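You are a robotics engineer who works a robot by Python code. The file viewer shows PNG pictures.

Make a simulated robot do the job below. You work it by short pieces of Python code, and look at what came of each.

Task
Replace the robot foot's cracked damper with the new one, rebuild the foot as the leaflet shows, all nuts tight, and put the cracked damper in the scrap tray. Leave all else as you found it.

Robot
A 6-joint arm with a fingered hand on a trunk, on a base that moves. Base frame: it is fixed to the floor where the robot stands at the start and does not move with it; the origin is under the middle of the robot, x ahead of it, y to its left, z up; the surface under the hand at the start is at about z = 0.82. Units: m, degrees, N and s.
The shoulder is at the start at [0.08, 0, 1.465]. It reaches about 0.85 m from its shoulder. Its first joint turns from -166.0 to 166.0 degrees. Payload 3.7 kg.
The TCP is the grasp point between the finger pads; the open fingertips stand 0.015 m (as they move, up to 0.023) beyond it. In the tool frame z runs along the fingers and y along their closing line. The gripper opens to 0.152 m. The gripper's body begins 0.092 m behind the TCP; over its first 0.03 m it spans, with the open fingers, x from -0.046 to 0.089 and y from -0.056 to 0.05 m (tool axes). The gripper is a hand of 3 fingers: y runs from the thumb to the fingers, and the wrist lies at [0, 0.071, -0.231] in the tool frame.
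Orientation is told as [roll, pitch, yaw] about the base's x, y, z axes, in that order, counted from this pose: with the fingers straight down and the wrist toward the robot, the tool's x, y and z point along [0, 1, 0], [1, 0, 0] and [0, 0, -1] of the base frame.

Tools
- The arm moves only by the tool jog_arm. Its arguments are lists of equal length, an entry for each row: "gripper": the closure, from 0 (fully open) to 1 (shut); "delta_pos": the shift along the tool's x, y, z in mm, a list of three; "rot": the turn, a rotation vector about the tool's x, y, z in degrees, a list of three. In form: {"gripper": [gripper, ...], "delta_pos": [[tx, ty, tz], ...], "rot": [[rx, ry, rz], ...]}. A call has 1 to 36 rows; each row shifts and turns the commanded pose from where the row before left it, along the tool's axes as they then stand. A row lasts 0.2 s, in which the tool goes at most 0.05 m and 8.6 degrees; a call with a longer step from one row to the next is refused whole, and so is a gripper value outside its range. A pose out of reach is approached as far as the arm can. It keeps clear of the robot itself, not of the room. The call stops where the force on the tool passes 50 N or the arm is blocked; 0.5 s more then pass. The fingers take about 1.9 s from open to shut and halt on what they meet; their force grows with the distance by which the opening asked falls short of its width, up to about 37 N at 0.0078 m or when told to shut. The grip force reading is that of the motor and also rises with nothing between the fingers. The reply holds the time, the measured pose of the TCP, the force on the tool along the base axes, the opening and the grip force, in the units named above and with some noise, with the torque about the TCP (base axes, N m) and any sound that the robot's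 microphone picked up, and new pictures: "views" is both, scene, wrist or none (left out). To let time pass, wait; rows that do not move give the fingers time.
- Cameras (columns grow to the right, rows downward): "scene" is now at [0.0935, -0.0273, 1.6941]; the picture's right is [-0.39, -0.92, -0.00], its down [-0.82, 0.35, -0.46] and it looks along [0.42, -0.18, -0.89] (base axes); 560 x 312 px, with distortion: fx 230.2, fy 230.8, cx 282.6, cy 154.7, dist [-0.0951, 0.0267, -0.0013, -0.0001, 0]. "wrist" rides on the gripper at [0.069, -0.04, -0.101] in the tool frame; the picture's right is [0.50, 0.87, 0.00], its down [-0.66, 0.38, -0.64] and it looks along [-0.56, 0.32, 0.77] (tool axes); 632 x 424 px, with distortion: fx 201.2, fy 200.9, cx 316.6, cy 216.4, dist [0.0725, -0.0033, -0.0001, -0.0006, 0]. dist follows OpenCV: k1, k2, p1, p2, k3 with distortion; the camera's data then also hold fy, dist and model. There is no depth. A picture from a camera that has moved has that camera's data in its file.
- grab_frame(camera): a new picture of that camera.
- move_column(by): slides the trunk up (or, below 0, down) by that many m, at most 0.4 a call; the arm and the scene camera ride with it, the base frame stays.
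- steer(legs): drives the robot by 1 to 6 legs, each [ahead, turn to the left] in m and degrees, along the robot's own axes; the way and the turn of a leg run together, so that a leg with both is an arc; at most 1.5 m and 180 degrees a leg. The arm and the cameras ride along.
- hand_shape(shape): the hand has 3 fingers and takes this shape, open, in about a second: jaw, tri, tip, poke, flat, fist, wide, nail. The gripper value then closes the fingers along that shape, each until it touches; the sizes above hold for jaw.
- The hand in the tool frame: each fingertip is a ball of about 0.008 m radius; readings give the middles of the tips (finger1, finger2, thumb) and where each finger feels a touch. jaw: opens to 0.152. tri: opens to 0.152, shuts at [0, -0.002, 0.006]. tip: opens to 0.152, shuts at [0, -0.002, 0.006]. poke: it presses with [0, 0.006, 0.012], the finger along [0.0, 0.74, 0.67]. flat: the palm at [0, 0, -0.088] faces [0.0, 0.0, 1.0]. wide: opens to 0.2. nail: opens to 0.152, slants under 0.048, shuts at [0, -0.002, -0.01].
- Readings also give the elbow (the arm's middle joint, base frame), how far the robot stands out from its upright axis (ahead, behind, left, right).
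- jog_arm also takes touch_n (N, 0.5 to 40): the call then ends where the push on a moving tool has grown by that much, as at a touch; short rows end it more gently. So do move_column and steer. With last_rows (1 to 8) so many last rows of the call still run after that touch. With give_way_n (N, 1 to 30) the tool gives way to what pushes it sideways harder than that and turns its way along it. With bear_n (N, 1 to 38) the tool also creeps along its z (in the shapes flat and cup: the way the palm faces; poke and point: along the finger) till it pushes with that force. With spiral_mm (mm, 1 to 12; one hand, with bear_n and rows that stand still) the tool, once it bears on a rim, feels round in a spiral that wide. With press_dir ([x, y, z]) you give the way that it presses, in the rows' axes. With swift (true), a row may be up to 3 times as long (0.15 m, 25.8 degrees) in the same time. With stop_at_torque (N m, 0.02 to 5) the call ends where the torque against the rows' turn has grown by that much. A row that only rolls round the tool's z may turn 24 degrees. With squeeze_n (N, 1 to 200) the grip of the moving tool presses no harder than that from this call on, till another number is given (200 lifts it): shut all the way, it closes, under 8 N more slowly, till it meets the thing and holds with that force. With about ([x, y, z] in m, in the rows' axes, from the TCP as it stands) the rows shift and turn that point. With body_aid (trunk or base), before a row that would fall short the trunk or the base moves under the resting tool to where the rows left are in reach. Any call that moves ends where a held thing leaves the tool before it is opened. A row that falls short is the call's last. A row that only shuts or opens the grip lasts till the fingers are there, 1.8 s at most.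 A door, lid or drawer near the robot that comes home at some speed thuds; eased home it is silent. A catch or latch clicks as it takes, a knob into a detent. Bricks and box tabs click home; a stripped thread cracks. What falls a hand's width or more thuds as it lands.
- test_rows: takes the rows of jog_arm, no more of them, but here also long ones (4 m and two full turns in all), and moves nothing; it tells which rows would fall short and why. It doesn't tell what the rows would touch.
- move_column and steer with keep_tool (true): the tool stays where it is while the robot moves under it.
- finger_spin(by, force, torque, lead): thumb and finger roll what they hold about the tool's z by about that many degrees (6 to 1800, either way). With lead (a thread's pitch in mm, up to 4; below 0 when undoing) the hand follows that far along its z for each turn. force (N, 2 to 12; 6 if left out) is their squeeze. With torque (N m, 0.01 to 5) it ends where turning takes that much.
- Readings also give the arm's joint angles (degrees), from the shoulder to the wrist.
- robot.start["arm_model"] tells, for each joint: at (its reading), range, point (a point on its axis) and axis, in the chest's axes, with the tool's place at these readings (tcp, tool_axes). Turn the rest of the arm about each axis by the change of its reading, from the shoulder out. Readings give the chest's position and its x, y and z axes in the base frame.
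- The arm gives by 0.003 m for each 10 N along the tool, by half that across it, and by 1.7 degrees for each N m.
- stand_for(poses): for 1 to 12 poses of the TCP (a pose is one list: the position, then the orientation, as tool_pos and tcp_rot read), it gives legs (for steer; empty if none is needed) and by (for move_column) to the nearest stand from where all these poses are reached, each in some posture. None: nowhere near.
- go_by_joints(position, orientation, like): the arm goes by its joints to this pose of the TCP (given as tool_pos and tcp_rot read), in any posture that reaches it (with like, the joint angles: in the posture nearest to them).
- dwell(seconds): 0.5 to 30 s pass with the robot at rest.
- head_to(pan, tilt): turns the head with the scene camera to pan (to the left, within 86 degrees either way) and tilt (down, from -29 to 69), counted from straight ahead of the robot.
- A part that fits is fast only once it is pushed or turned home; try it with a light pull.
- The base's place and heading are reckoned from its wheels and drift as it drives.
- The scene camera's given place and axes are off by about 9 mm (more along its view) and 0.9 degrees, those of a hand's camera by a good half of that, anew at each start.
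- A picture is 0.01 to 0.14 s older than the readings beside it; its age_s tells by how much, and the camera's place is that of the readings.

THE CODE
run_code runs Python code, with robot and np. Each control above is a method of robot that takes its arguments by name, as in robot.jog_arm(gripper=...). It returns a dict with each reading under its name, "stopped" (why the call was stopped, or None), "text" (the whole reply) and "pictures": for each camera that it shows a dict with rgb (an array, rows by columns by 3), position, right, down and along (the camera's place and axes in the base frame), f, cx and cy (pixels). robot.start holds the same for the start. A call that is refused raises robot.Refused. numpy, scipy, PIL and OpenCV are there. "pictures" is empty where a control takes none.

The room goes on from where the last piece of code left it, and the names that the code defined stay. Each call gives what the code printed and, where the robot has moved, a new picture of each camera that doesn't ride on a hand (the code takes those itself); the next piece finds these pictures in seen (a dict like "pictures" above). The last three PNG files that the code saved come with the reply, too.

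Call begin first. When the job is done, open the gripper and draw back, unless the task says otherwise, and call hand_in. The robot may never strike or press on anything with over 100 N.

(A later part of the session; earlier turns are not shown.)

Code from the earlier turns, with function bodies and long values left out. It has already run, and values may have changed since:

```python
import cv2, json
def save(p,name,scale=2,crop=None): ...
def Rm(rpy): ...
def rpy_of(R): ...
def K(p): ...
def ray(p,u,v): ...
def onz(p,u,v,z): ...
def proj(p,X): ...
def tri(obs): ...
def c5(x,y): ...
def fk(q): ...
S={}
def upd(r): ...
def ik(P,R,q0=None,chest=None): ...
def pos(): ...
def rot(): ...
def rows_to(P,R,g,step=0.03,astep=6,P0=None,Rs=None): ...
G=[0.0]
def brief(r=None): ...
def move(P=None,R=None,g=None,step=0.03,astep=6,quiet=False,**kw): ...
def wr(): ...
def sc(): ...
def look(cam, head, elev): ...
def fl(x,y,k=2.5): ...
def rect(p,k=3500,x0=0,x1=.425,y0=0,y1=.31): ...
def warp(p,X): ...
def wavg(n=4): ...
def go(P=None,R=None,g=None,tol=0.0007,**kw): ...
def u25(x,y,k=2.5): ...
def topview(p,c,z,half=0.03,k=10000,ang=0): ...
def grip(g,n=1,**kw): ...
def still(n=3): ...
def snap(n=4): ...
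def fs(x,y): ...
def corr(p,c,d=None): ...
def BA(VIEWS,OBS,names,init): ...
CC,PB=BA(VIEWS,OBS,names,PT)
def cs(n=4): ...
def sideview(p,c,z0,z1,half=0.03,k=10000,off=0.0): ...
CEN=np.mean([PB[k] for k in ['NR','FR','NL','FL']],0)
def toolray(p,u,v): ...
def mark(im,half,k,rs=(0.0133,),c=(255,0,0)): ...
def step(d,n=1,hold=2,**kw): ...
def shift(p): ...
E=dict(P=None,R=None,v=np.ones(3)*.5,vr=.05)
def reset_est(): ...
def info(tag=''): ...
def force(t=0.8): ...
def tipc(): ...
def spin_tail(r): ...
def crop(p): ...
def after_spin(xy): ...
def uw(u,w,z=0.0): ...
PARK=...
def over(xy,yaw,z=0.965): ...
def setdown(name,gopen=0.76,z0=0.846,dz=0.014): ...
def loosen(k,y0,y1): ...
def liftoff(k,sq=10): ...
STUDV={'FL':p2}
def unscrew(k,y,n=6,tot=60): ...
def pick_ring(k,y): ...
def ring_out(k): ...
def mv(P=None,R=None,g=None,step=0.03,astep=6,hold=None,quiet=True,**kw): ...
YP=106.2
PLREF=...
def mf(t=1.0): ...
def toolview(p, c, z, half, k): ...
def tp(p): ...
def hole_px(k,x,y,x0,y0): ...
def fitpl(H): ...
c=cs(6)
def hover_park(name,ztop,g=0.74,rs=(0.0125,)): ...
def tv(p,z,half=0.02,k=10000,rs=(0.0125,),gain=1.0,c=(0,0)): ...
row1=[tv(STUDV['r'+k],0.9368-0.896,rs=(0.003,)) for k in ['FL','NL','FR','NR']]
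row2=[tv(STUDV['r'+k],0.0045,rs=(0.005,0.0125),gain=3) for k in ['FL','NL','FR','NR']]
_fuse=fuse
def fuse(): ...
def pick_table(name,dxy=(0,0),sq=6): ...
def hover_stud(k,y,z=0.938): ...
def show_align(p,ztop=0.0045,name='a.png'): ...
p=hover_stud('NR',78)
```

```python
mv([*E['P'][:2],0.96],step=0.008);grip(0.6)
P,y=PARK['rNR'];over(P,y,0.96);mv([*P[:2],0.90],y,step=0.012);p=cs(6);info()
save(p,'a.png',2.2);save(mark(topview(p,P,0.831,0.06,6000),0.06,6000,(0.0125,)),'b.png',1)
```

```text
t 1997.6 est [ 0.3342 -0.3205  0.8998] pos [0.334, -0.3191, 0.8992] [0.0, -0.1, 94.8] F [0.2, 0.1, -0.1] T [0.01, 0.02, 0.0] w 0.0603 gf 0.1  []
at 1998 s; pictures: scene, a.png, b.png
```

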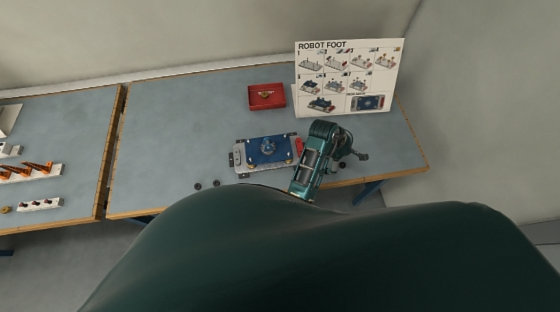

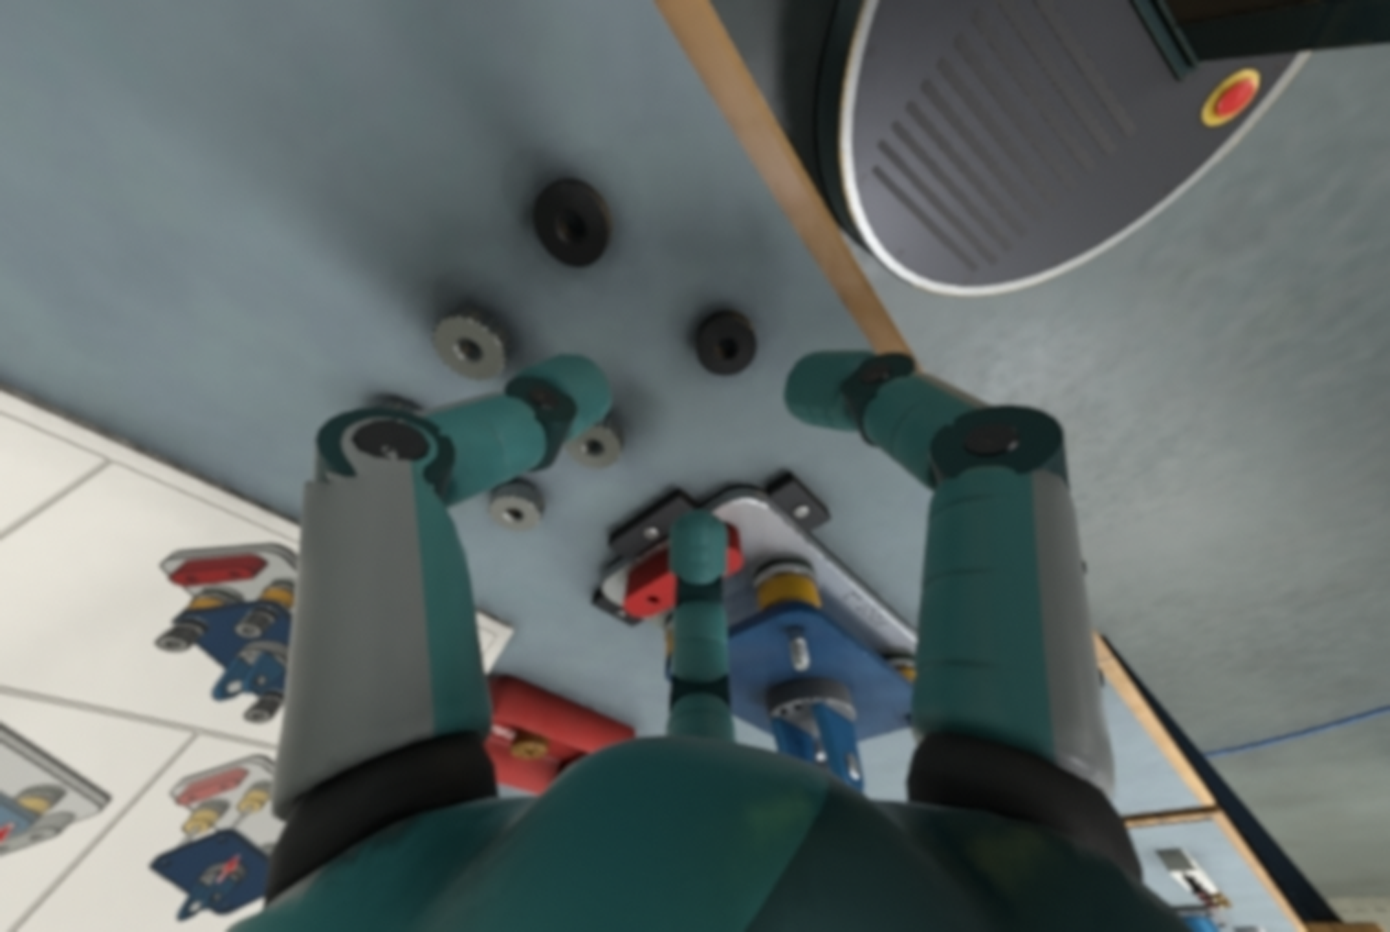

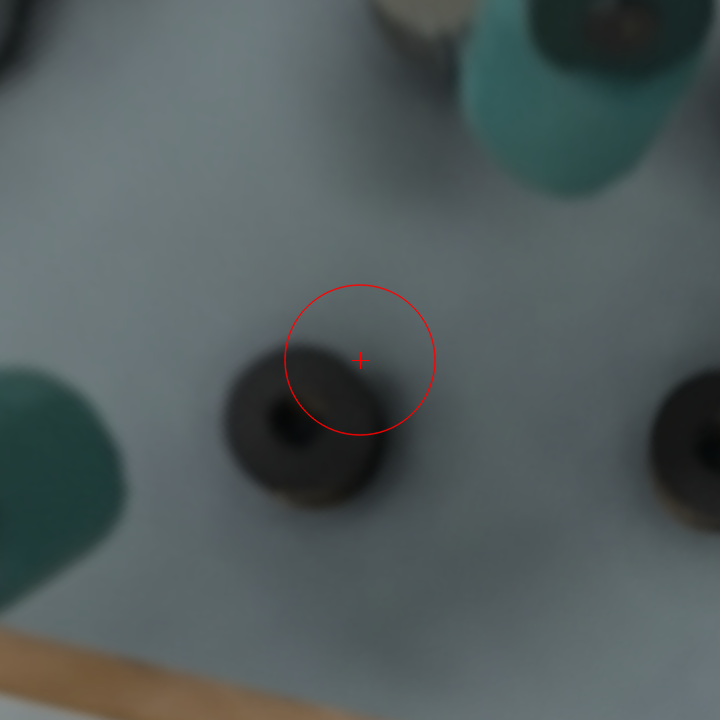

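```python
PARK['rNR']=(np.array([0.3243,-0.3104,0]),95)
p=hover_park('rNR',0.831)
def ring_center(p,z,R=0.0122):
    im=toolview(p,(0,0),z,0.025,10000).astype(np.float32).mean(2);im=cv2.GaussianBlur(im,(0,0),3)
    th=np.radians(np.arange(55,250,5.));best=None
    for dx in np.arange(-50,51,2):
        for dy in np.arange(-50,51,2):
            def smp(r): return im[np.round(250-dy-r*np.sin(th)).astype(int),np.round(250+dx+r*np.cos(th)).astype(int)]
            sc_=np.mean(smp(R*1e4+10)-smp(R*1e4-10))
            if best is None or sc_>best[0]: best=(sc_,dx/10,dy/10)
    return np.array(best[1:])
c=ring_center(p,E['P'][2]-0.831);print(c)
im0=tv(p,E['P'][2]-0.831,rs=(0.005,0.0122),gain=2,c=c/1000)
def press(n=3,rows=8,g=None,**kw):
    if g is not None: G[0]=g
    r=upd(robot.jog_arm(gripper=[G[0]]*rows,delta_pos=[[0,0,0]]*rows,rot=[[0,0,0]]*rows,bear_n=n,**kw));E['P'][2]=pos()[2];E['v'][2]=.6;return r
def pick_table(name,dxy=(0,0),sq=6,bear=4):
    P,y=PARK[name];xy=E['P'][:2]+(Rm([0,0,y])@np.r_[np.array(dxy)/1000,0])[:2]
    mv([*xy,0.852],y,step=0.004);mv([*xy,0.840],y,step=0.003,touch_n=4)
    if S['stopped']: raise Exception('early touch')
    mv([*xy,0.833],y,step=0.001,touch_n=3)
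    press(bear,10);info('press')
    press(bear,4,g=1.0,squeeze_n=sq);grip(1.0,3);info('shut');w0=S['width'];a=cs()
    mv(E['P']+[0,0,0.012],step=0.003);upd(robot.dwell(seconds=4));info('held');b=cs(6)
    return a,b
a,b=pick_table('rNR',c)
save(np.hstack([im0,tv(a,0.0045,rs=(0.005,0.0122),gain=2.5),tv(b,0.0045,rs=(0.005,0.0122),gain=2.5)]),'a.png',1.3)
```

```text
[ 1.  -1.6]
 t 2008.8 est [ 0.3236 -0.3121  0.835 ] pos [0.3249, -0.313, 0.835] [-0.1, -0.1, 95.3] F [-0.7, -0.2, 0.0] T [-0.01, 0.02, 0.03] w 0.0397 gf 0.0 stopped in row 9: the force on the tool changed by as much as was asked; the commanded pose now lies on the row's line, as far along as the tool got ['touch: [[0.0242, 0.0115, 0.0158], -, -]']
press t 2011.0 est [ 0.3236 -0.3121  0.8352] pos [0.3244, -0.3129, 0.8352] [0.1, -0.1, 95.3] F [-1.0, 0.2, 4.9] T [0.09, 0.11, -0.02] w 0.0388 gf 0.0  ['touch: [[0.0227, 0.0124, 0.0161], -, -]']
shut t 2013.5 est [ 0.3236 -0.3121  0.8345] pos [0.3248, -0.3134, 0.8345] [-0.1, 0.0, 95.3] F [-0.2, 0.8, 5.6] T [-0.02, 0.04, -0.02] w 0.023 gf 5.8  ['touch: [[0.0126, 0.0079, 0.0094], [-0.011, 0.0071, 0.0045], [0.0002, -0.0141, 0.0085]]']
held t 2019.0 est [ 0.3237 -0.3121  0.8461] pos [0.3245, -0.3127, 0.8455] [-0.1, -0.1, 95.3] F [-0.2, -0.6, -0.3] T [-0.05, -0.01, 0.0] w 0.0219 gf 3.8  ['touch: [[0.0112, 0.0053, 0.0052], [-0.0121, 0.0066, 0.0062], [-0.0003, -0.0105, 0.0053]]']
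at 2019 s; pictures: scene, a.png
```

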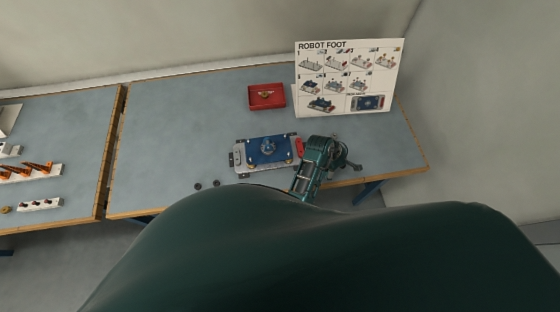

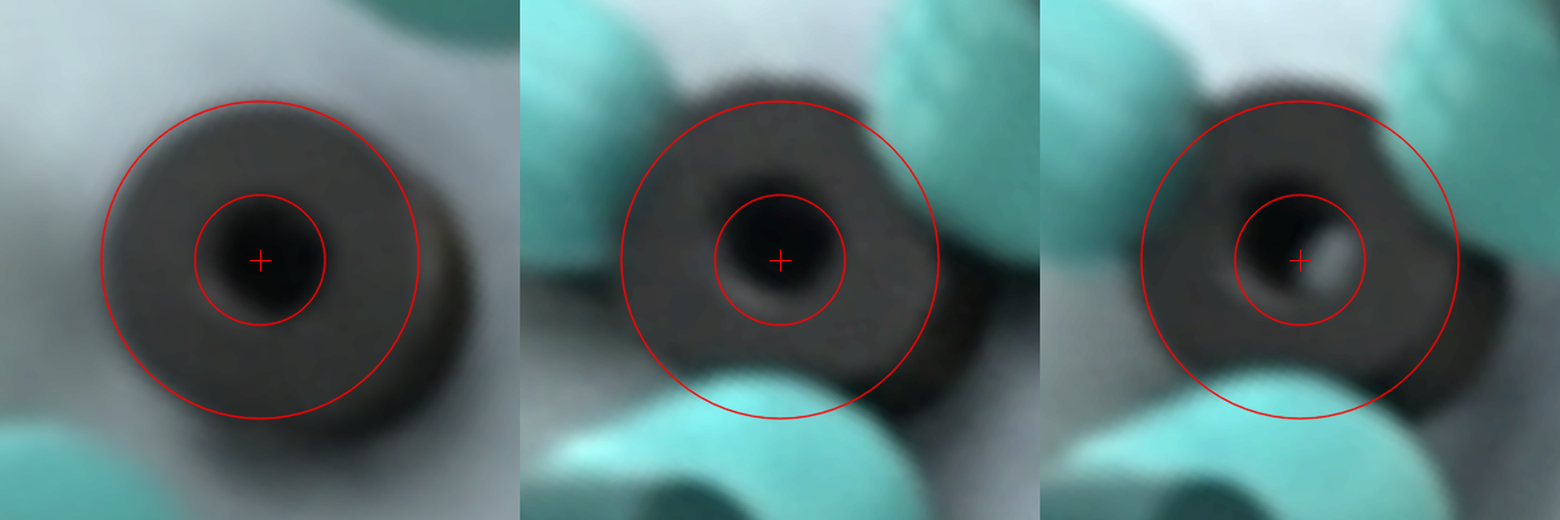

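```python
for i in range(3):
    mv(E['P']+[0,0,0.012],step=0.012);mv(E['P']+[0,0,-0.012],step=0.012);upd(robot.dwell(seconds=3));info()
c2=cs(6)
save(np.hstack([tv(b,0.0045,rs=(0.005,0.0122),gain=2.5),tv(c2,0.0045,rs=(0.005,0.0122),gain=2.5)]),'a.png',1.3)
```

```text
t 2025.0 est [ 0.324  -0.3121  0.8459] pos [0.3251, -0.3119, 0.8454] [-0.1, -0.1, 95.3] F [0.3, 0.4, -0.4] T [0.0, 0.02, -0.02] w 0.0222 gf 4.3  ['touch: [[0.0105, 0.006, 0.0059], [-0.0123, 0.0072, 0.0066], [-0.0001, -0.0111, 0.0068]]']
 t 2031.0 est [ 0.3242 -0.3121  0.8461] pos [0.3257, -0.3127, 0.8473] [-0.1, -0.1, 95.3] F [0.1, -0.6, -0.2] T [0.02, -0.02, -0.01] w 0.0221 gf 4.7  ['touch: [[0.0109, 0.0063, 0.0061], [-0.0116, 0.0068, 0.0059], [0.0004, -0.0114, 0.0063]]']
 t 2037.0 est [ 0.3242 -0.3123  0.846 ] pos [0.3237, -0.3129, 0.8455] [-0.1, -0.1, 95.3] F [0.0, -0.2, -0.2] T [0.0, 0.01, -0.02] w 0.0224 gf 4.7  ['touch: [[0.0111, 0.0061, 0.0067], [-0.0124, 0.0072, 0.0047], [-0.0006, -0.0105, 0.006]]']
at 2037 s; pictures: scene, a.png
```

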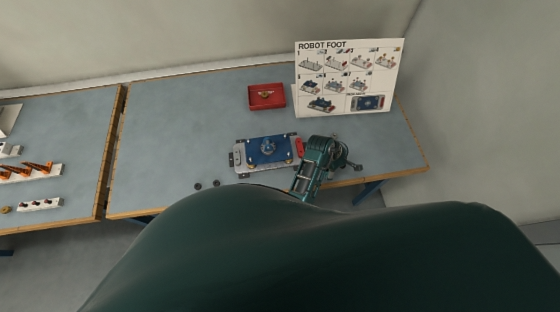

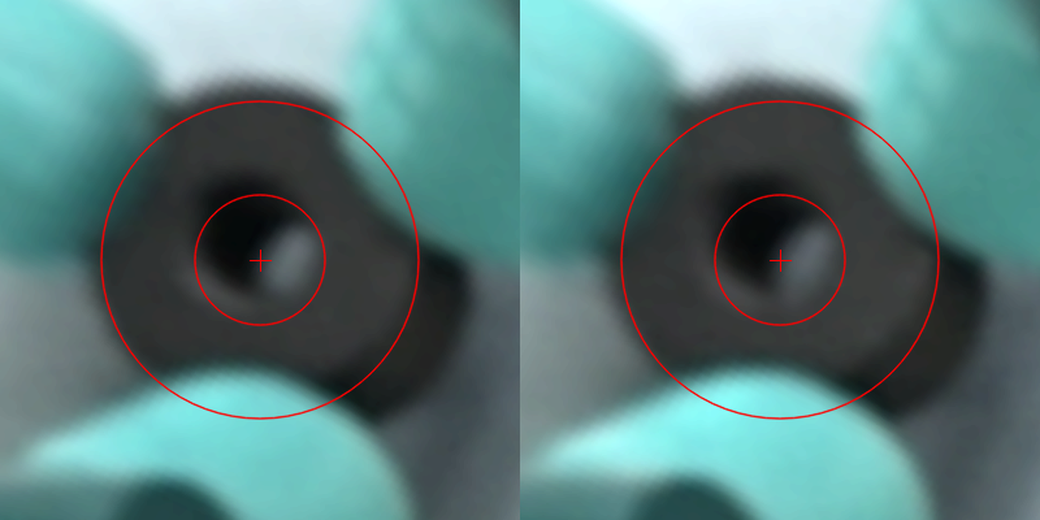

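```python
def cmv(*a,**k):
    r=mv(*a,**k)
    if r['stopped']: raise Exception(r['stopped'])
    return r
def hover_stud(k,y,z=0.938):
    xy=PB[k][:2];cmv([*E['P'][:2],z],step=0.008);cmv([*xy,z],y,step=0.012,astep=3,hold=5);return cs(8)
p=hover_stud('NR',78);info();show_align(p)
```

```text
t 2044.4 est [ 0.4184 -0.1971  0.9382] pos [0.4189, -0.197, 0.9389] [-0.2, 0.2, 78.4] F [0.7, 0.0, -0.2] T [0.0, -0.03, -0.01] w 0.0224 gf 3.6  ['touch: [[0.0102, 0.0066, 0.0042], [-0.0124, 0.0071, 0.0052], [0.0001, -0.011, 0.006]]']
at 2044 s; pictures: scene, a.png
```

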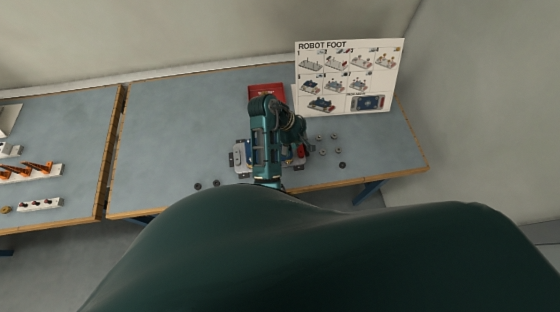

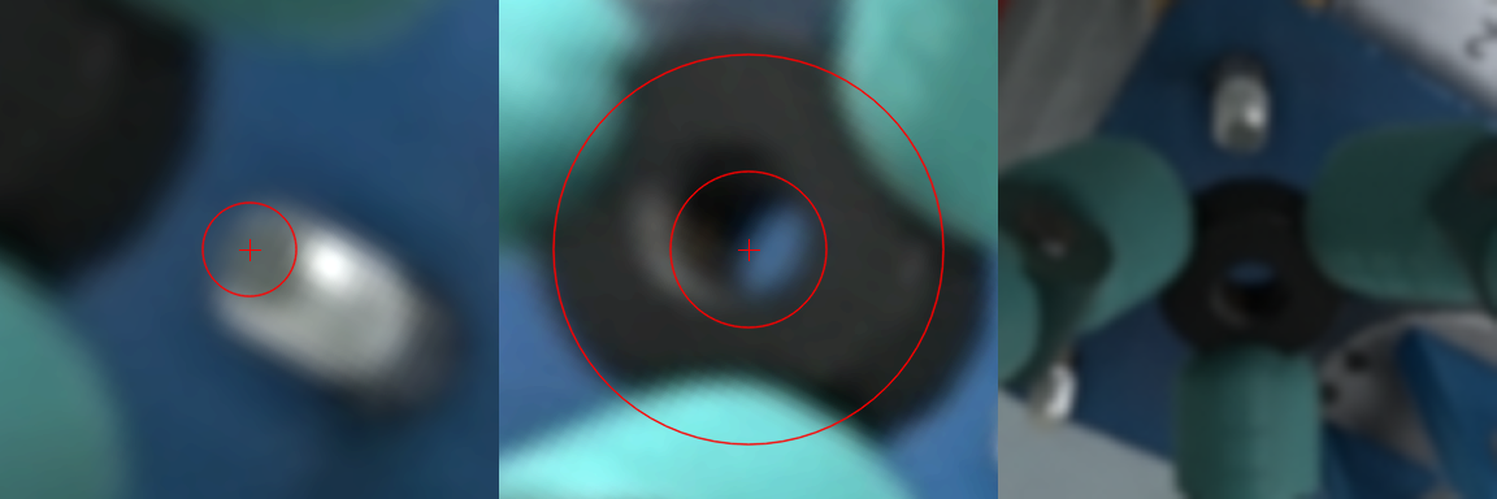

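```python
def lower_ring(d):
    xy=E['P'][:2]+(E['R']@np.r_[np.array(d)/1000,0])[:2]
    cmv([*xy,0.925],step=0.004);cmv([*xy,0.915],step=0.003)
    mv([*xy,0.902],step=0.001,touch_n=2);info();return cs(6)
def seat_ring():
    for i in range(3):
        mv([*E['P'][:2],0.886],step=0.001,touch_n=2.5)
        if E['P'][2]<0.8915: break
    info();a=cs(6)
    assert E['P'][2]<0.8915
    grip(0.77);grip(0.77,2);b=cs(6)
    mv([*E['P'][:2],0.935],step=0.006);c=cs(6)
    return np.hstack([x['rgb'][130:260,250:385] for x in(a,b,c)])
q=lower_ring((0.8,-1.0));save(q['rgb'][130:260,250:385],'a.png',5)
```

```text
t 2050.3 est [ 0.4175 -0.1979  0.9065] pos [0.4177, -0.1985, 0.9065] [-0.2, 0.2, 78.4] F [-0.1, -0.5, -0.8] T [0.0, 0.0, -0.01] w 0.0229 gf 4.1 stopped in row 10: the force on the tool changed by as much as was asked; the commanded pose now lies on the row's line, as far along as the tool got ['touch: [[0.011, 0.0057, 0.0056], [-0.0128, 0.0071, 0.0053], [0.0006, -0.0109, 0.0053]]']
 t 2050.3 est [ 0.4175 -0.1979  0.9065] pos [0.4177, -0.1985, 0.9065] [-0.2, 0.2, 78.4] F [-0.1, -0.5, -0.8] T [0.0, 0.0, -0.01] w 0.0229 gf 4.1 stopped in row 10: the force on the tool changed by as much as was asked; the commanded pose now lies on the row's line, as far along as the tool got ['touch: [[0.011, 0.0057, 0.0056], [-0.0128, 0.0071, 0.0053], [0.0006, -0.0109, 0.0053]]']
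at 2050 s; pictures: scene, a.png
```

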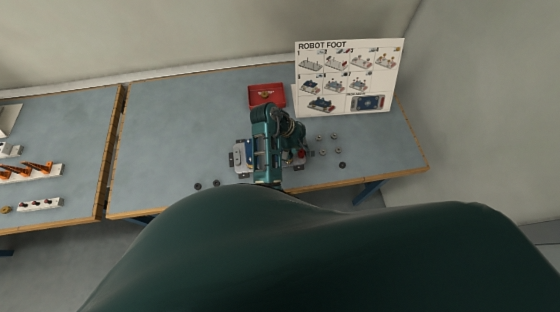

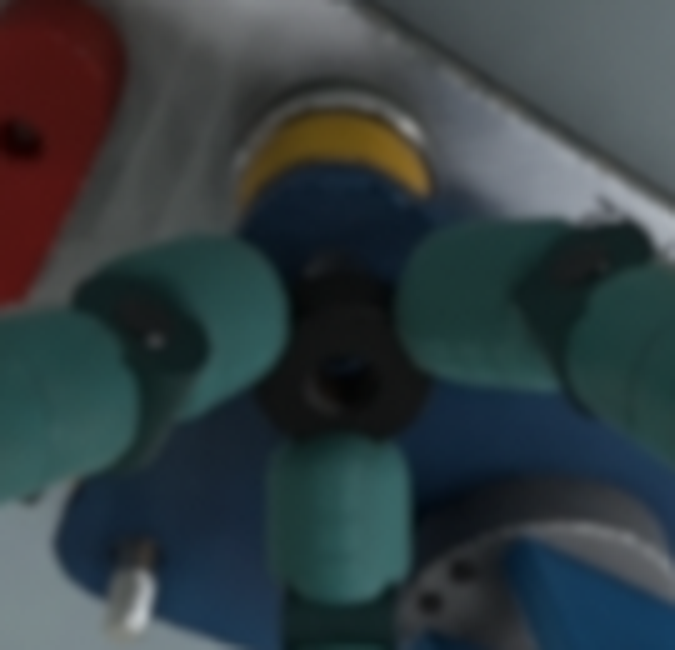

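```python
save(np.hstack([tv(q,E['P'][2]-0.874,0.016,12000,rs=(0.004,0.0055),gain=3),tv(q,0.0045,0.016,12000,rs=(0.005,0.0122),gain=3),tv(p,0.938-0.874,0.016,12000,rs=(0.004,0.0055),gain=3)]),'a.png',1.3)
print(mf())
```

```text
[-0.27 -0.4   0.03]
at 2051 s; pictures: scene, a.png
```

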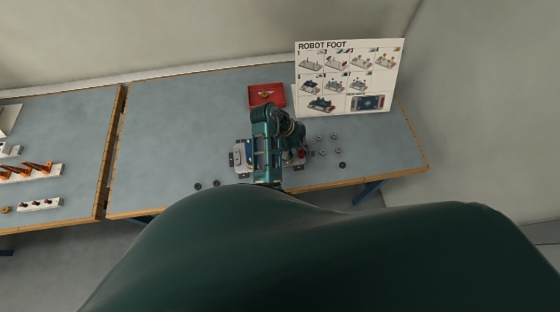

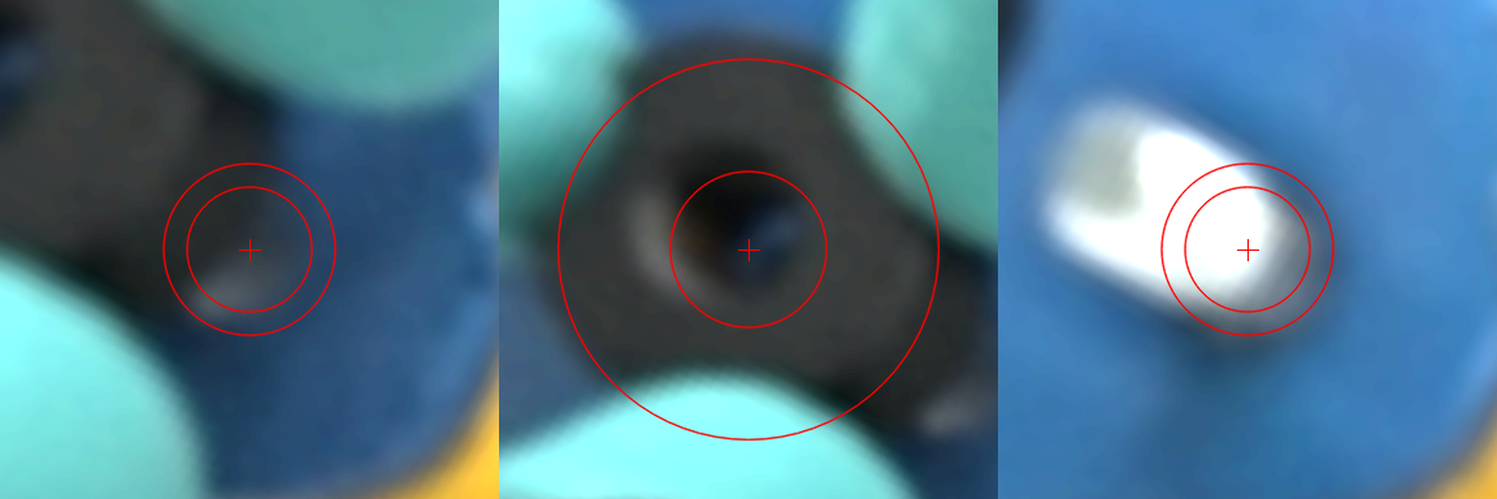

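```python
xy=E['P'][:2]+(E['R']@np.r_[0,-0.0005,0])[:2]
mv([*xy,E['P'][2]]);mv([*xy,0.899],step=0.0007,touch_n=3);info();q=cs(6);print(mf(0.6))
save(q['rgb'][130:260,250:385],'a.png',5)
```

```text
t 2055.5 est [ 0.4173 -0.1986  0.8993] pos [0.4168, -0.2, 0.8999] [-0.2, 0.2, 78.4] F [-0.3, 0.1, 0.6] T [0.0, -0.01, -0.01] w 0.0231 gf 4.4  ['touch: [[0.011, 0.0062, 0.0047], [-0.0121, 0.0067, 0.0046], [0.0001, -0.0108, 0.0064]]']
[-0.06  0.09 -0.01]
at 2056 s; pictures: scene, a.png
```

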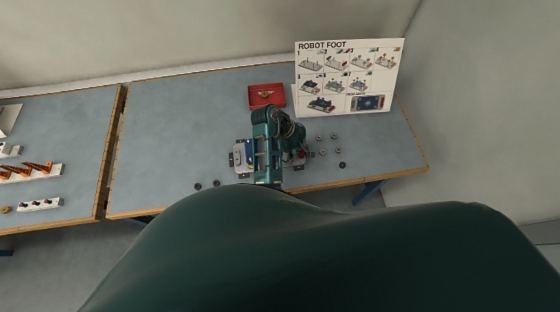

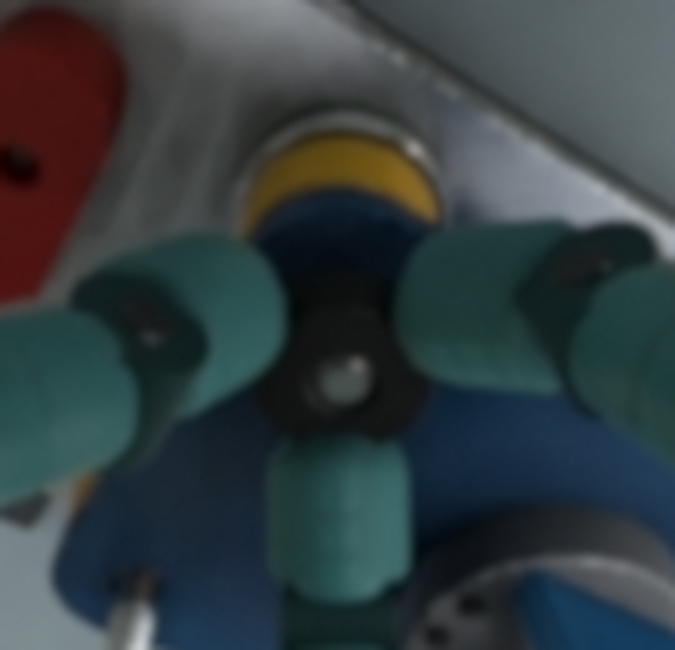

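```python
save(seat_ring(),'b.png',4)
def get_ring(name):
    p=hover_park(name,0.831);c=ring_center(p,E['P'][2]-0.831);print(c)
    im0=tv(p,E['P'][2]-0.831,rs=(0.005,0.0122),gain=2,c=c/1000)
    assert np.abs(c).max()<4.5
    a,b=pick_table(name,c)
    ws=[]
    for i in range(2):
        cmv(E['P']+[0,0,0.012],step=0.012);cmv(E['P']+[0,0,-0.012],step=0.012);upd(robot.dwell(seconds=3));ws.append((S['width'],S['grasp_force']))
    print(ws);c2=cs(6)
    save(np.hstack([im0]+[tv(x,0.0045,rs=(0.005,0.0122),gain=2.5) for x in(a,b,c2)]),'c.png',1)
    return min(w for w,g in ws)>0.0213 and S['grasp_force']>3
if get_ring('rFR'):
    p=hover_stud('FR',105);info();show_align(p)
```

```text
t 2059.5 est [ 0.4173 -0.1986  0.8889] pos [0.4182, -0.1978, 0.8889] [-0.2, 0.2, 78.4] F [0.3, -0.1, 0.2] T [0.02, -0.03, -0.01] w 0.0238 gf 5.0 stopped in row 15: the force on the tool changed by as much as was asked; the commanded pose now lies on the row's line, as far along as the tool got ['touch: [[0.011, 0.0071, 0.0076], [-0.0127, 0.0062, 0.0046], [0.0011, -0.0108, 0.0049]]']
 t 2059.5 est [ 0.4173 -0.1986  0.8889] pos [0.4182, -0.1978, 0.8889] [-0.2, 0.2, 78.4] F [0.3, -0.1, 0.2] T [0.02, -0.03, -0.01] w 0.0238 gf 5.0 stopped in row 15: the force on the tool changed by as much as was asked; the commanded pose now lies on the row's line, as far along as the tool got ['touch: [[0.011, 0.0071, 0.0076], [-0.0127, 0.0062, 0.0046], [0.0011, -0.0108, 0.0049]]']
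[ 0. -1.]
 t 2076.1 est [ 0.3189 -0.3848  0.8352] pos [0.3191, -0.3849, 0.8352] [-0.2, 0.3, 94.9] F [-0.5, 0.4, 0.6] T [0.03, 0.0, -0.04] w 0.0389 gf 0.1 stopped in row 6: the force on the tool changed by as much as was asked; the commanded pose now lies on the row's line, as far along as the tool got ['touch: [[0.022, 0.0167, 0.0157], -, -]']
press t 2078.2 est [ 0.3189 -0.3848  0.8349] pos [0.3189, -0.3847, 0.8349] [-0.2, 0.3, 94.9] F [0.2, 1.0, 4.5] T [0.09, 0.05, 0.02] w 0.039 gf 0.0  ['touch: [[0.0225, 0.0143, 0.0167], [-0.0214, 0.0158, 0.0161], -]']
shut t 2080.8 est [ 0.3189 -0.3848  0.8345] pos [0.3183, -0.383, 0.8345] [-0.2, 0.1, 94.9] F [0.2, -0.1, 4.9] T [0.06, -0.03, 0.01] w 0.0207 gf 5.8  ['touch: [[0.0134, 0.0076, 0.0068], [-0.0126, 0.0086, 0.0104], [-0.0008, -0.0098, 0.006]]']
held t 2086.3 est [ 0.3186 -0.3848  0.846 ] pos [0.3172, -0.3849, 0.8454] [-0.1, 0.1, 94.9] F [0.4, -0.3, 0.3] T [0.0, -0.04, -0.03] w 0.0205 gf 5.9  ['touch: [[0.0122, 0.0072, 0.0064], [-0.0112, 0.0073, 0.0058], [-0.0016, -0.0098, 0.0059]]']
[(0.0196, 6.0), (0.02, 5.8)]
at 2098 s; pictures: scene, b.png, c.png
```

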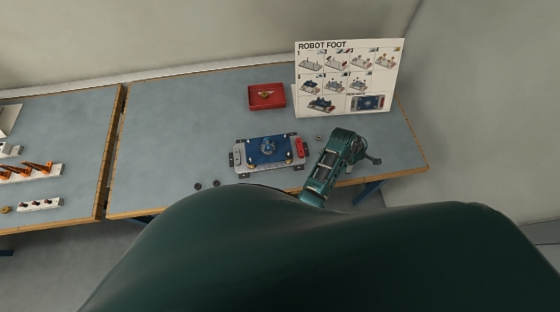

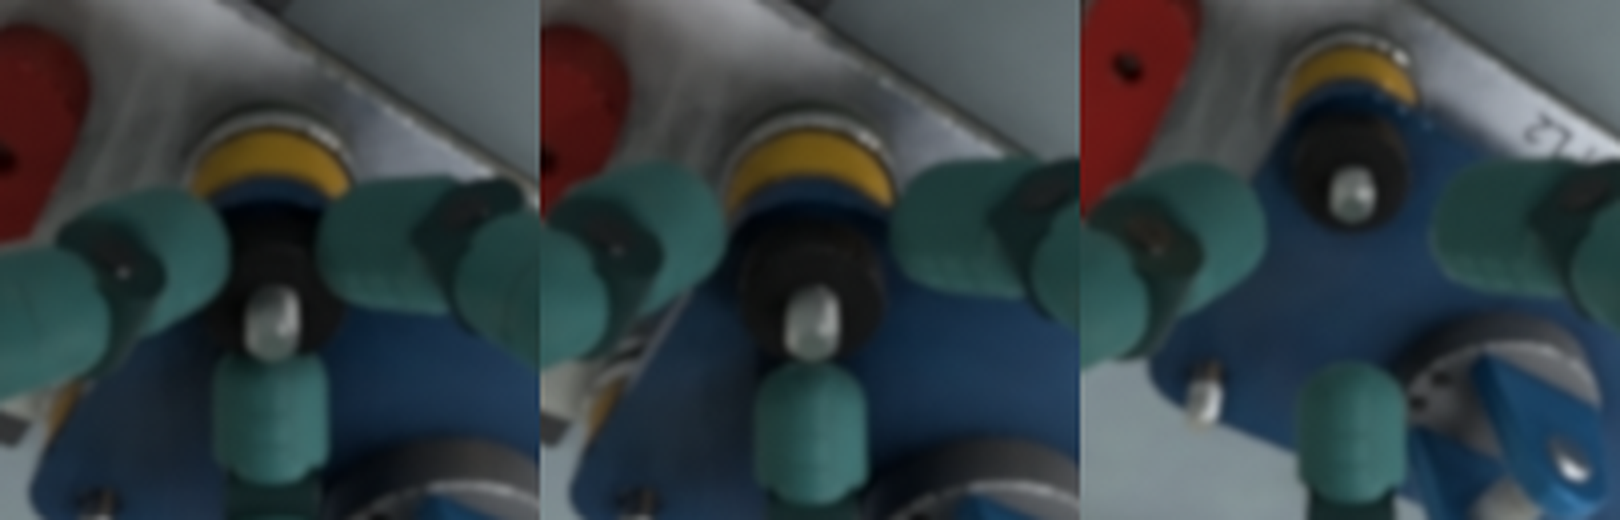

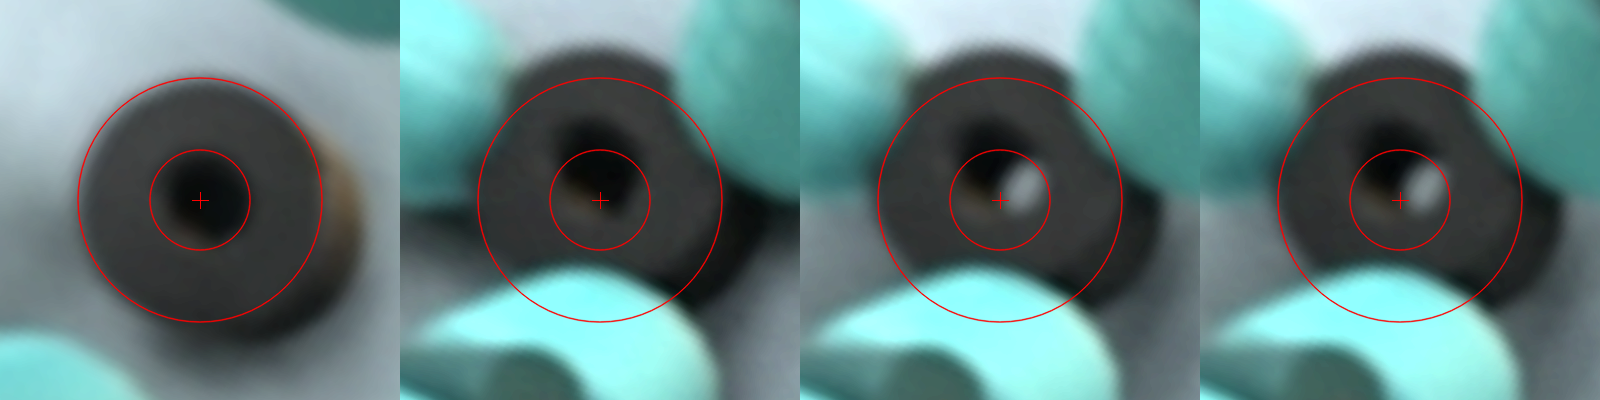

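```python
for i in range(3):
    cmv(E['P']+[0,0,0.012],step=0.012);cmv(E['P']+[0,0,-0.012],step=0.012);upd(robot.dwell(seconds=3));print(tipc(),S['width'],S['grasp_force'])
c3=cs(6);save(tv(c3,0.0045,rs=(0.005,0.0122),gain=2.5),'a.png',1)
```

```text
(array([-0.45  ,  1.8749]), np.float64(18.483090627918358), np.float64(5.8999999999999995)) 0.0198 6.1
(array([-0.9907,  2.2034]), np.float64(18.835014782764706), np.float64(6.366666666666666)) 0.0201 6.1
(array([-0.1101,  1.6684]), np.float64(18.26963552946909), np.float64(5.8999999999999995)) 0.0202 6.0
at 2116 s; pictures: scene, a.png
```

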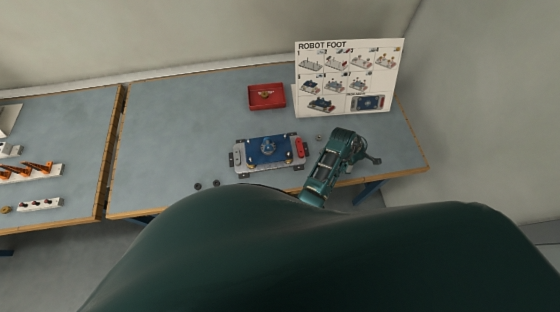

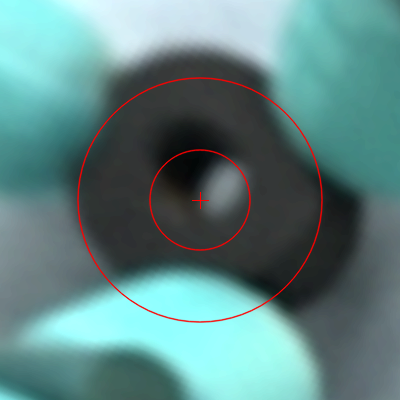

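```python
p=hover_stud('FR',105);info();print(tipc());show_align(p)
```

```text
t 2126.4 est [ 0.492  -0.2146  0.9376] pos [0.4921, -0.2136, 0.9369] [-0.1, 0.2, 105.0] F [0.4, 0.1, -0.7] T [0.0, -0.02, -0.02] w 0.0202 gf 5.8  ['touch: [[0.0119, 0.0083, 0.0062], [-0.0129, 0.0088, 0.0055], [-0.0013, -0.0102, 0.006]]']
(array([-0.1101,  1.6684]), np.float64(18.26963552946909), np.float64(5.8999999999999995))
at 2126 s; pictures: scene, a.png
```

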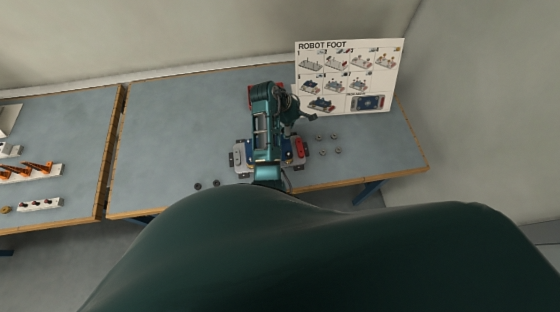

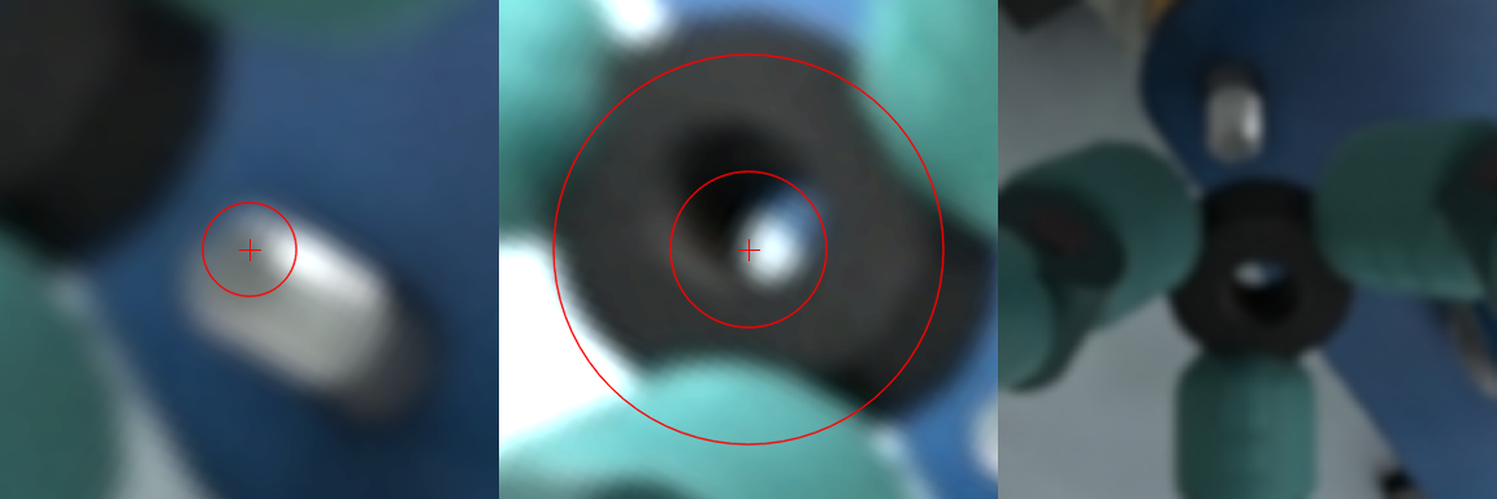

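```python
def nudge(d):
    xy=E['P'][:2]+(E['R']@np.r_[np.array(d)/1000,0])[:2];cmv([*xy,E['P'][2]],step=0.002)
def enter_ring():
    q=lower_ring((0,0))
    if E['P'][2]>0.9025:
        mv([*E['P'][:2],0.900],step=0.0007,touch_n=3);info();q=cs(6)
    return q,E['P'][2]<0.902
nudge((-0.4,-3.8));p=cs(8);show_align(p)
q,ok=enter_ring();save(q['rgb'][130:260,250:385],'b.png',4)
if ok: save(seat_ring(),'c.png',4)
```

```text
t 2133.4 est [ 0.4929 -0.2183  0.9021] pos [0.4924, -0.2182, 0.9028] [-0.1, 0.2, 105.0] F [0.2, 0.3, 0.6] T [0.03, 0.03, 0.01] w 0.0202 gf 6.2  ['touch: [[0.0114, 0.008, 0.006], [-0.0114, 0.0079, 0.006], [-0.0008, -0.0099, 0.0058]]']
at 2133 s; pictures: scene, a.png, b.png
```

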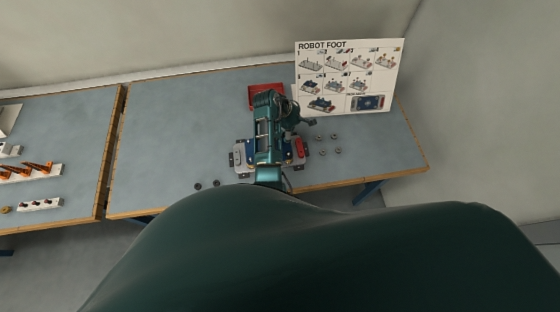

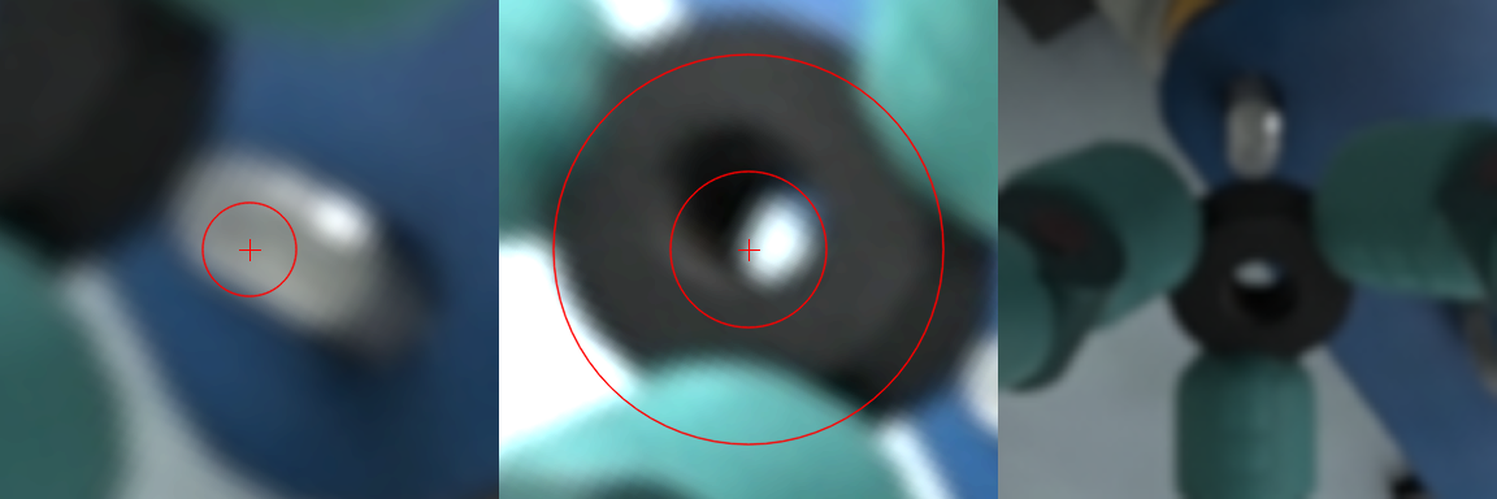

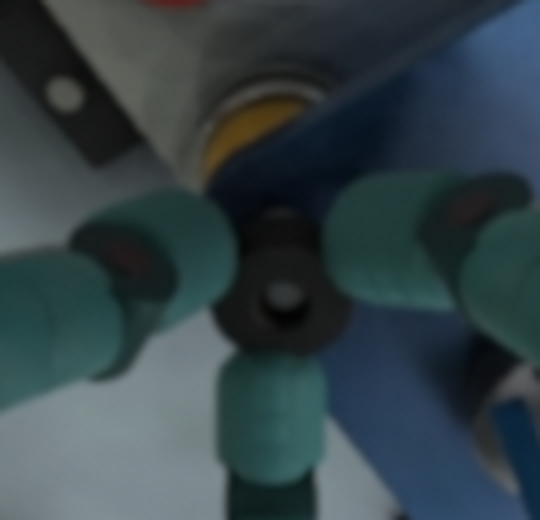

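```python
save(seat_ring(),'b.png',4)
def get_ring(name):
    p=hover_park(name,0.831);c=ring_center(p,E['P'][2]-0.831);print(c)
    im0=tv(p,E['P'][2]-0.831,rs=(0.005,0.0122),gain=2,c=c/1000)
    assert np.abs(c).max()<4.5
    a,b=pick_table(name,c+[0,0.5],bear=3)
    ws=[]
    for i in range(3):
        cmv(E['P']+[0,0,0.012],step=0.012);cmv(E['P']+[0,0,-0.012],step=0.012);upd(robot.dwell(seconds=3));ws.append((S['width'],S['grasp_force'],round(tipc()[1],1)))
    print(ws);c2=cs(6)
    save(np.hstack([im0]+[tv(x,0.0045,rs=(0.005,0.0122),gain=2.5) for x in(a,b,c2)]),'c.png',1)
    return np.mean([x[2] for x in ws])>18.0 and S['grasp_force']>3
ok=get_ring('rNL');print(ok)
```

```text
t 2137.4 est [ 0.4929 -0.2183  0.8895] pos [0.493, -0.218, 0.8895] [-0.1, 0.2, 105.1] F [-0.1, 0.4, -0.2] T [0.03, 0.0, -0.01] w 0.0201 gf 6.3 stopped in row 17: the force on the tool changed by as much as was asked; the commanded pose now lies on the row's line, as far along as the tool got ['touch: [[0.0121, 0.0086, 0.006], [-0.0121, 0.0077, 0.0071], [-0.001, -0.01, 0.0063]]']
 t 2137.4 est [ 0.4929 -0.2183  0.8895] pos [0.493, -0.218, 0.8895] [-0.1, 0.2, 105.1] F [-0.1, 0.4, -0.2] T [0.03, 0.0, -0.01] w 0.0201 gf 6.3 stopped in row 17: the force on the tool changed by as much as was asked; the commanded pose now lies on the row's line, as far along as the tool got ['touch: [[0.0121, 0.0086, 0.006], [-0.0121, 0.0077, 0.0071], [-0.001, -0.01, 0.0063]]']
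[-0.8 -1.6]
 t 2154.7 est [0.436  0.0866 0.8362] pos [0.4348, 0.0869, 0.8362] [0.0, -0.2, 130.2] F [-0.1, -0.2, -0.6] T [0.0, -0.02, 0.0] w 0.0407 gf 0.0 stopped in row 6: the force on the tool changed by as much as was asked; the commanded pose now lies on the row's line, as far along as the tool got []
press t 2156.9 est [0.436  0.0866 0.8362] pos [0.4344, 0.0861, 0.8362] [0.1, -0.2, 130.2] F [-0.5, -0.1, 1.9] T [0.02, 0.07, 0.0] w 0.0401 gf 0.0  ['touch: [[0.024, 0.0131, 0.0158], -, [-0.0009, -0.0301, 0.0166]]']
shut t 2159.1 est [0.436  0.0866 0.835 ] pos [0.436, 0.0864, 0.8349] [0.1, 0.0, 130.0] F [0.4, -0.9, 2.5] T [-0.01, -0.02, 0.04] w 0.021 gf 5.4  ['touch: [[0.0135, 0.0072, 0.0058], [-0.011, 0.0052, 0.006], [-0.0006, -0.0119, 0.0074]]']
held t 2164.5 est [0.4358 0.0866 0.847 ] pos [0.4345, 0.0868, 0.8468] [0.1, -0.1, 130.0] F [-0.4, 1.1, 0.0] T [-0.02, 0.01, 0.0] w 0.021 gf 5.7  ['touch: [[0.0131, 0.0068, 0.0065], [-0.0109, 0.005, 0.0063], [-0.0001, -0.0099, 0.0061]]']
[(0.0214, 6.1, np.float64(18.9)), (0.0209, 6.1, np.float64(18.9)), (0.0218, 6.1, np.float64(18.2))]
True
at 2181 s; pictures: scene, b.png, c.png
```

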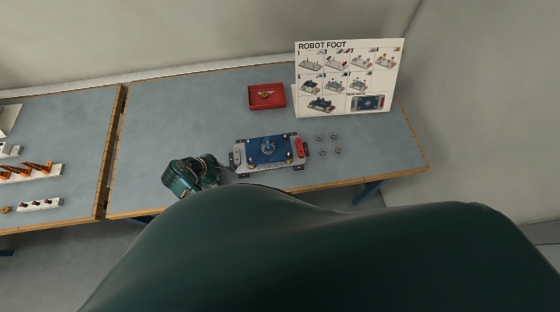

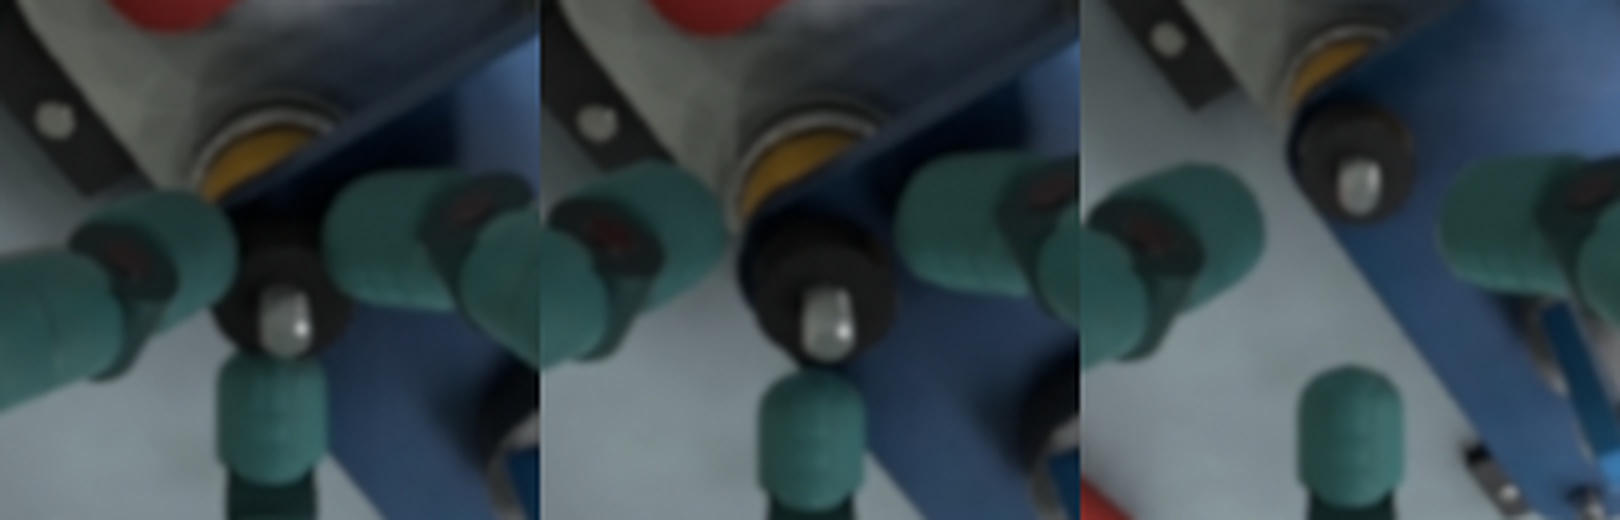

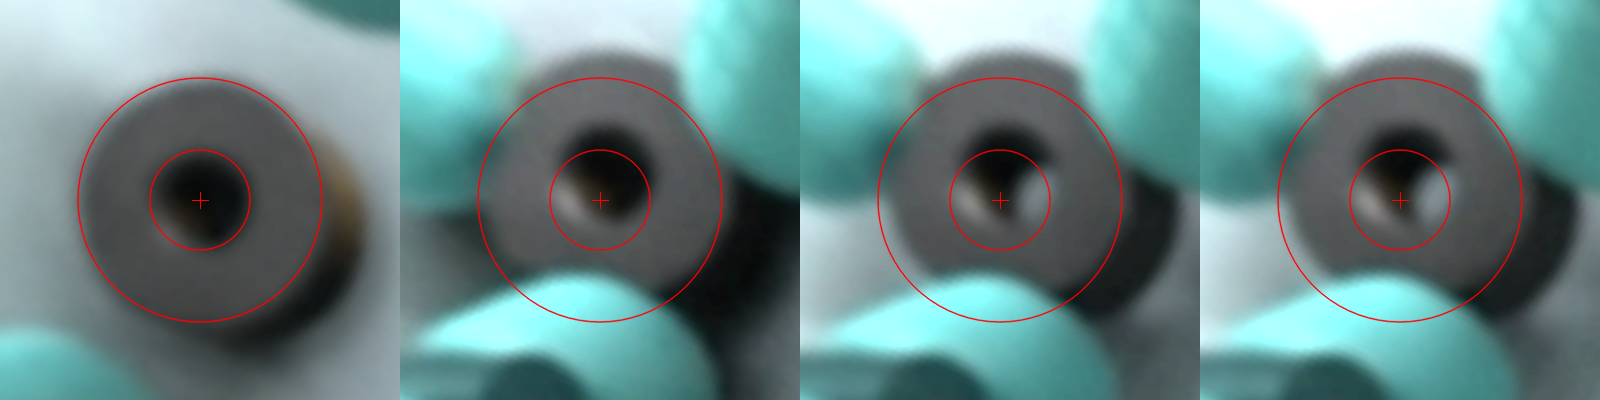

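```python
p=hover_stud('NL',138);nudge((-0.8,-3.0));p=cs(8);info();show_align(p)
```

```text
t 2190.0 est [ 0.454  -0.063   0.9388] pos [0.4537, -0.0625, 0.9404] [0.0, 0.4, 137.7] F [1.2, 0.1, -0.1] T [0.02, 0.0, 0.0] w 0.0221 gf 6.3  ['touch: [[0.0133, 0.0072, 0.0053], [-0.0109, 0.0058, 0.0052], [-0.0001, -0.0106, 0.0064]]']
at 2190 s; pictures: scene, a.png
```

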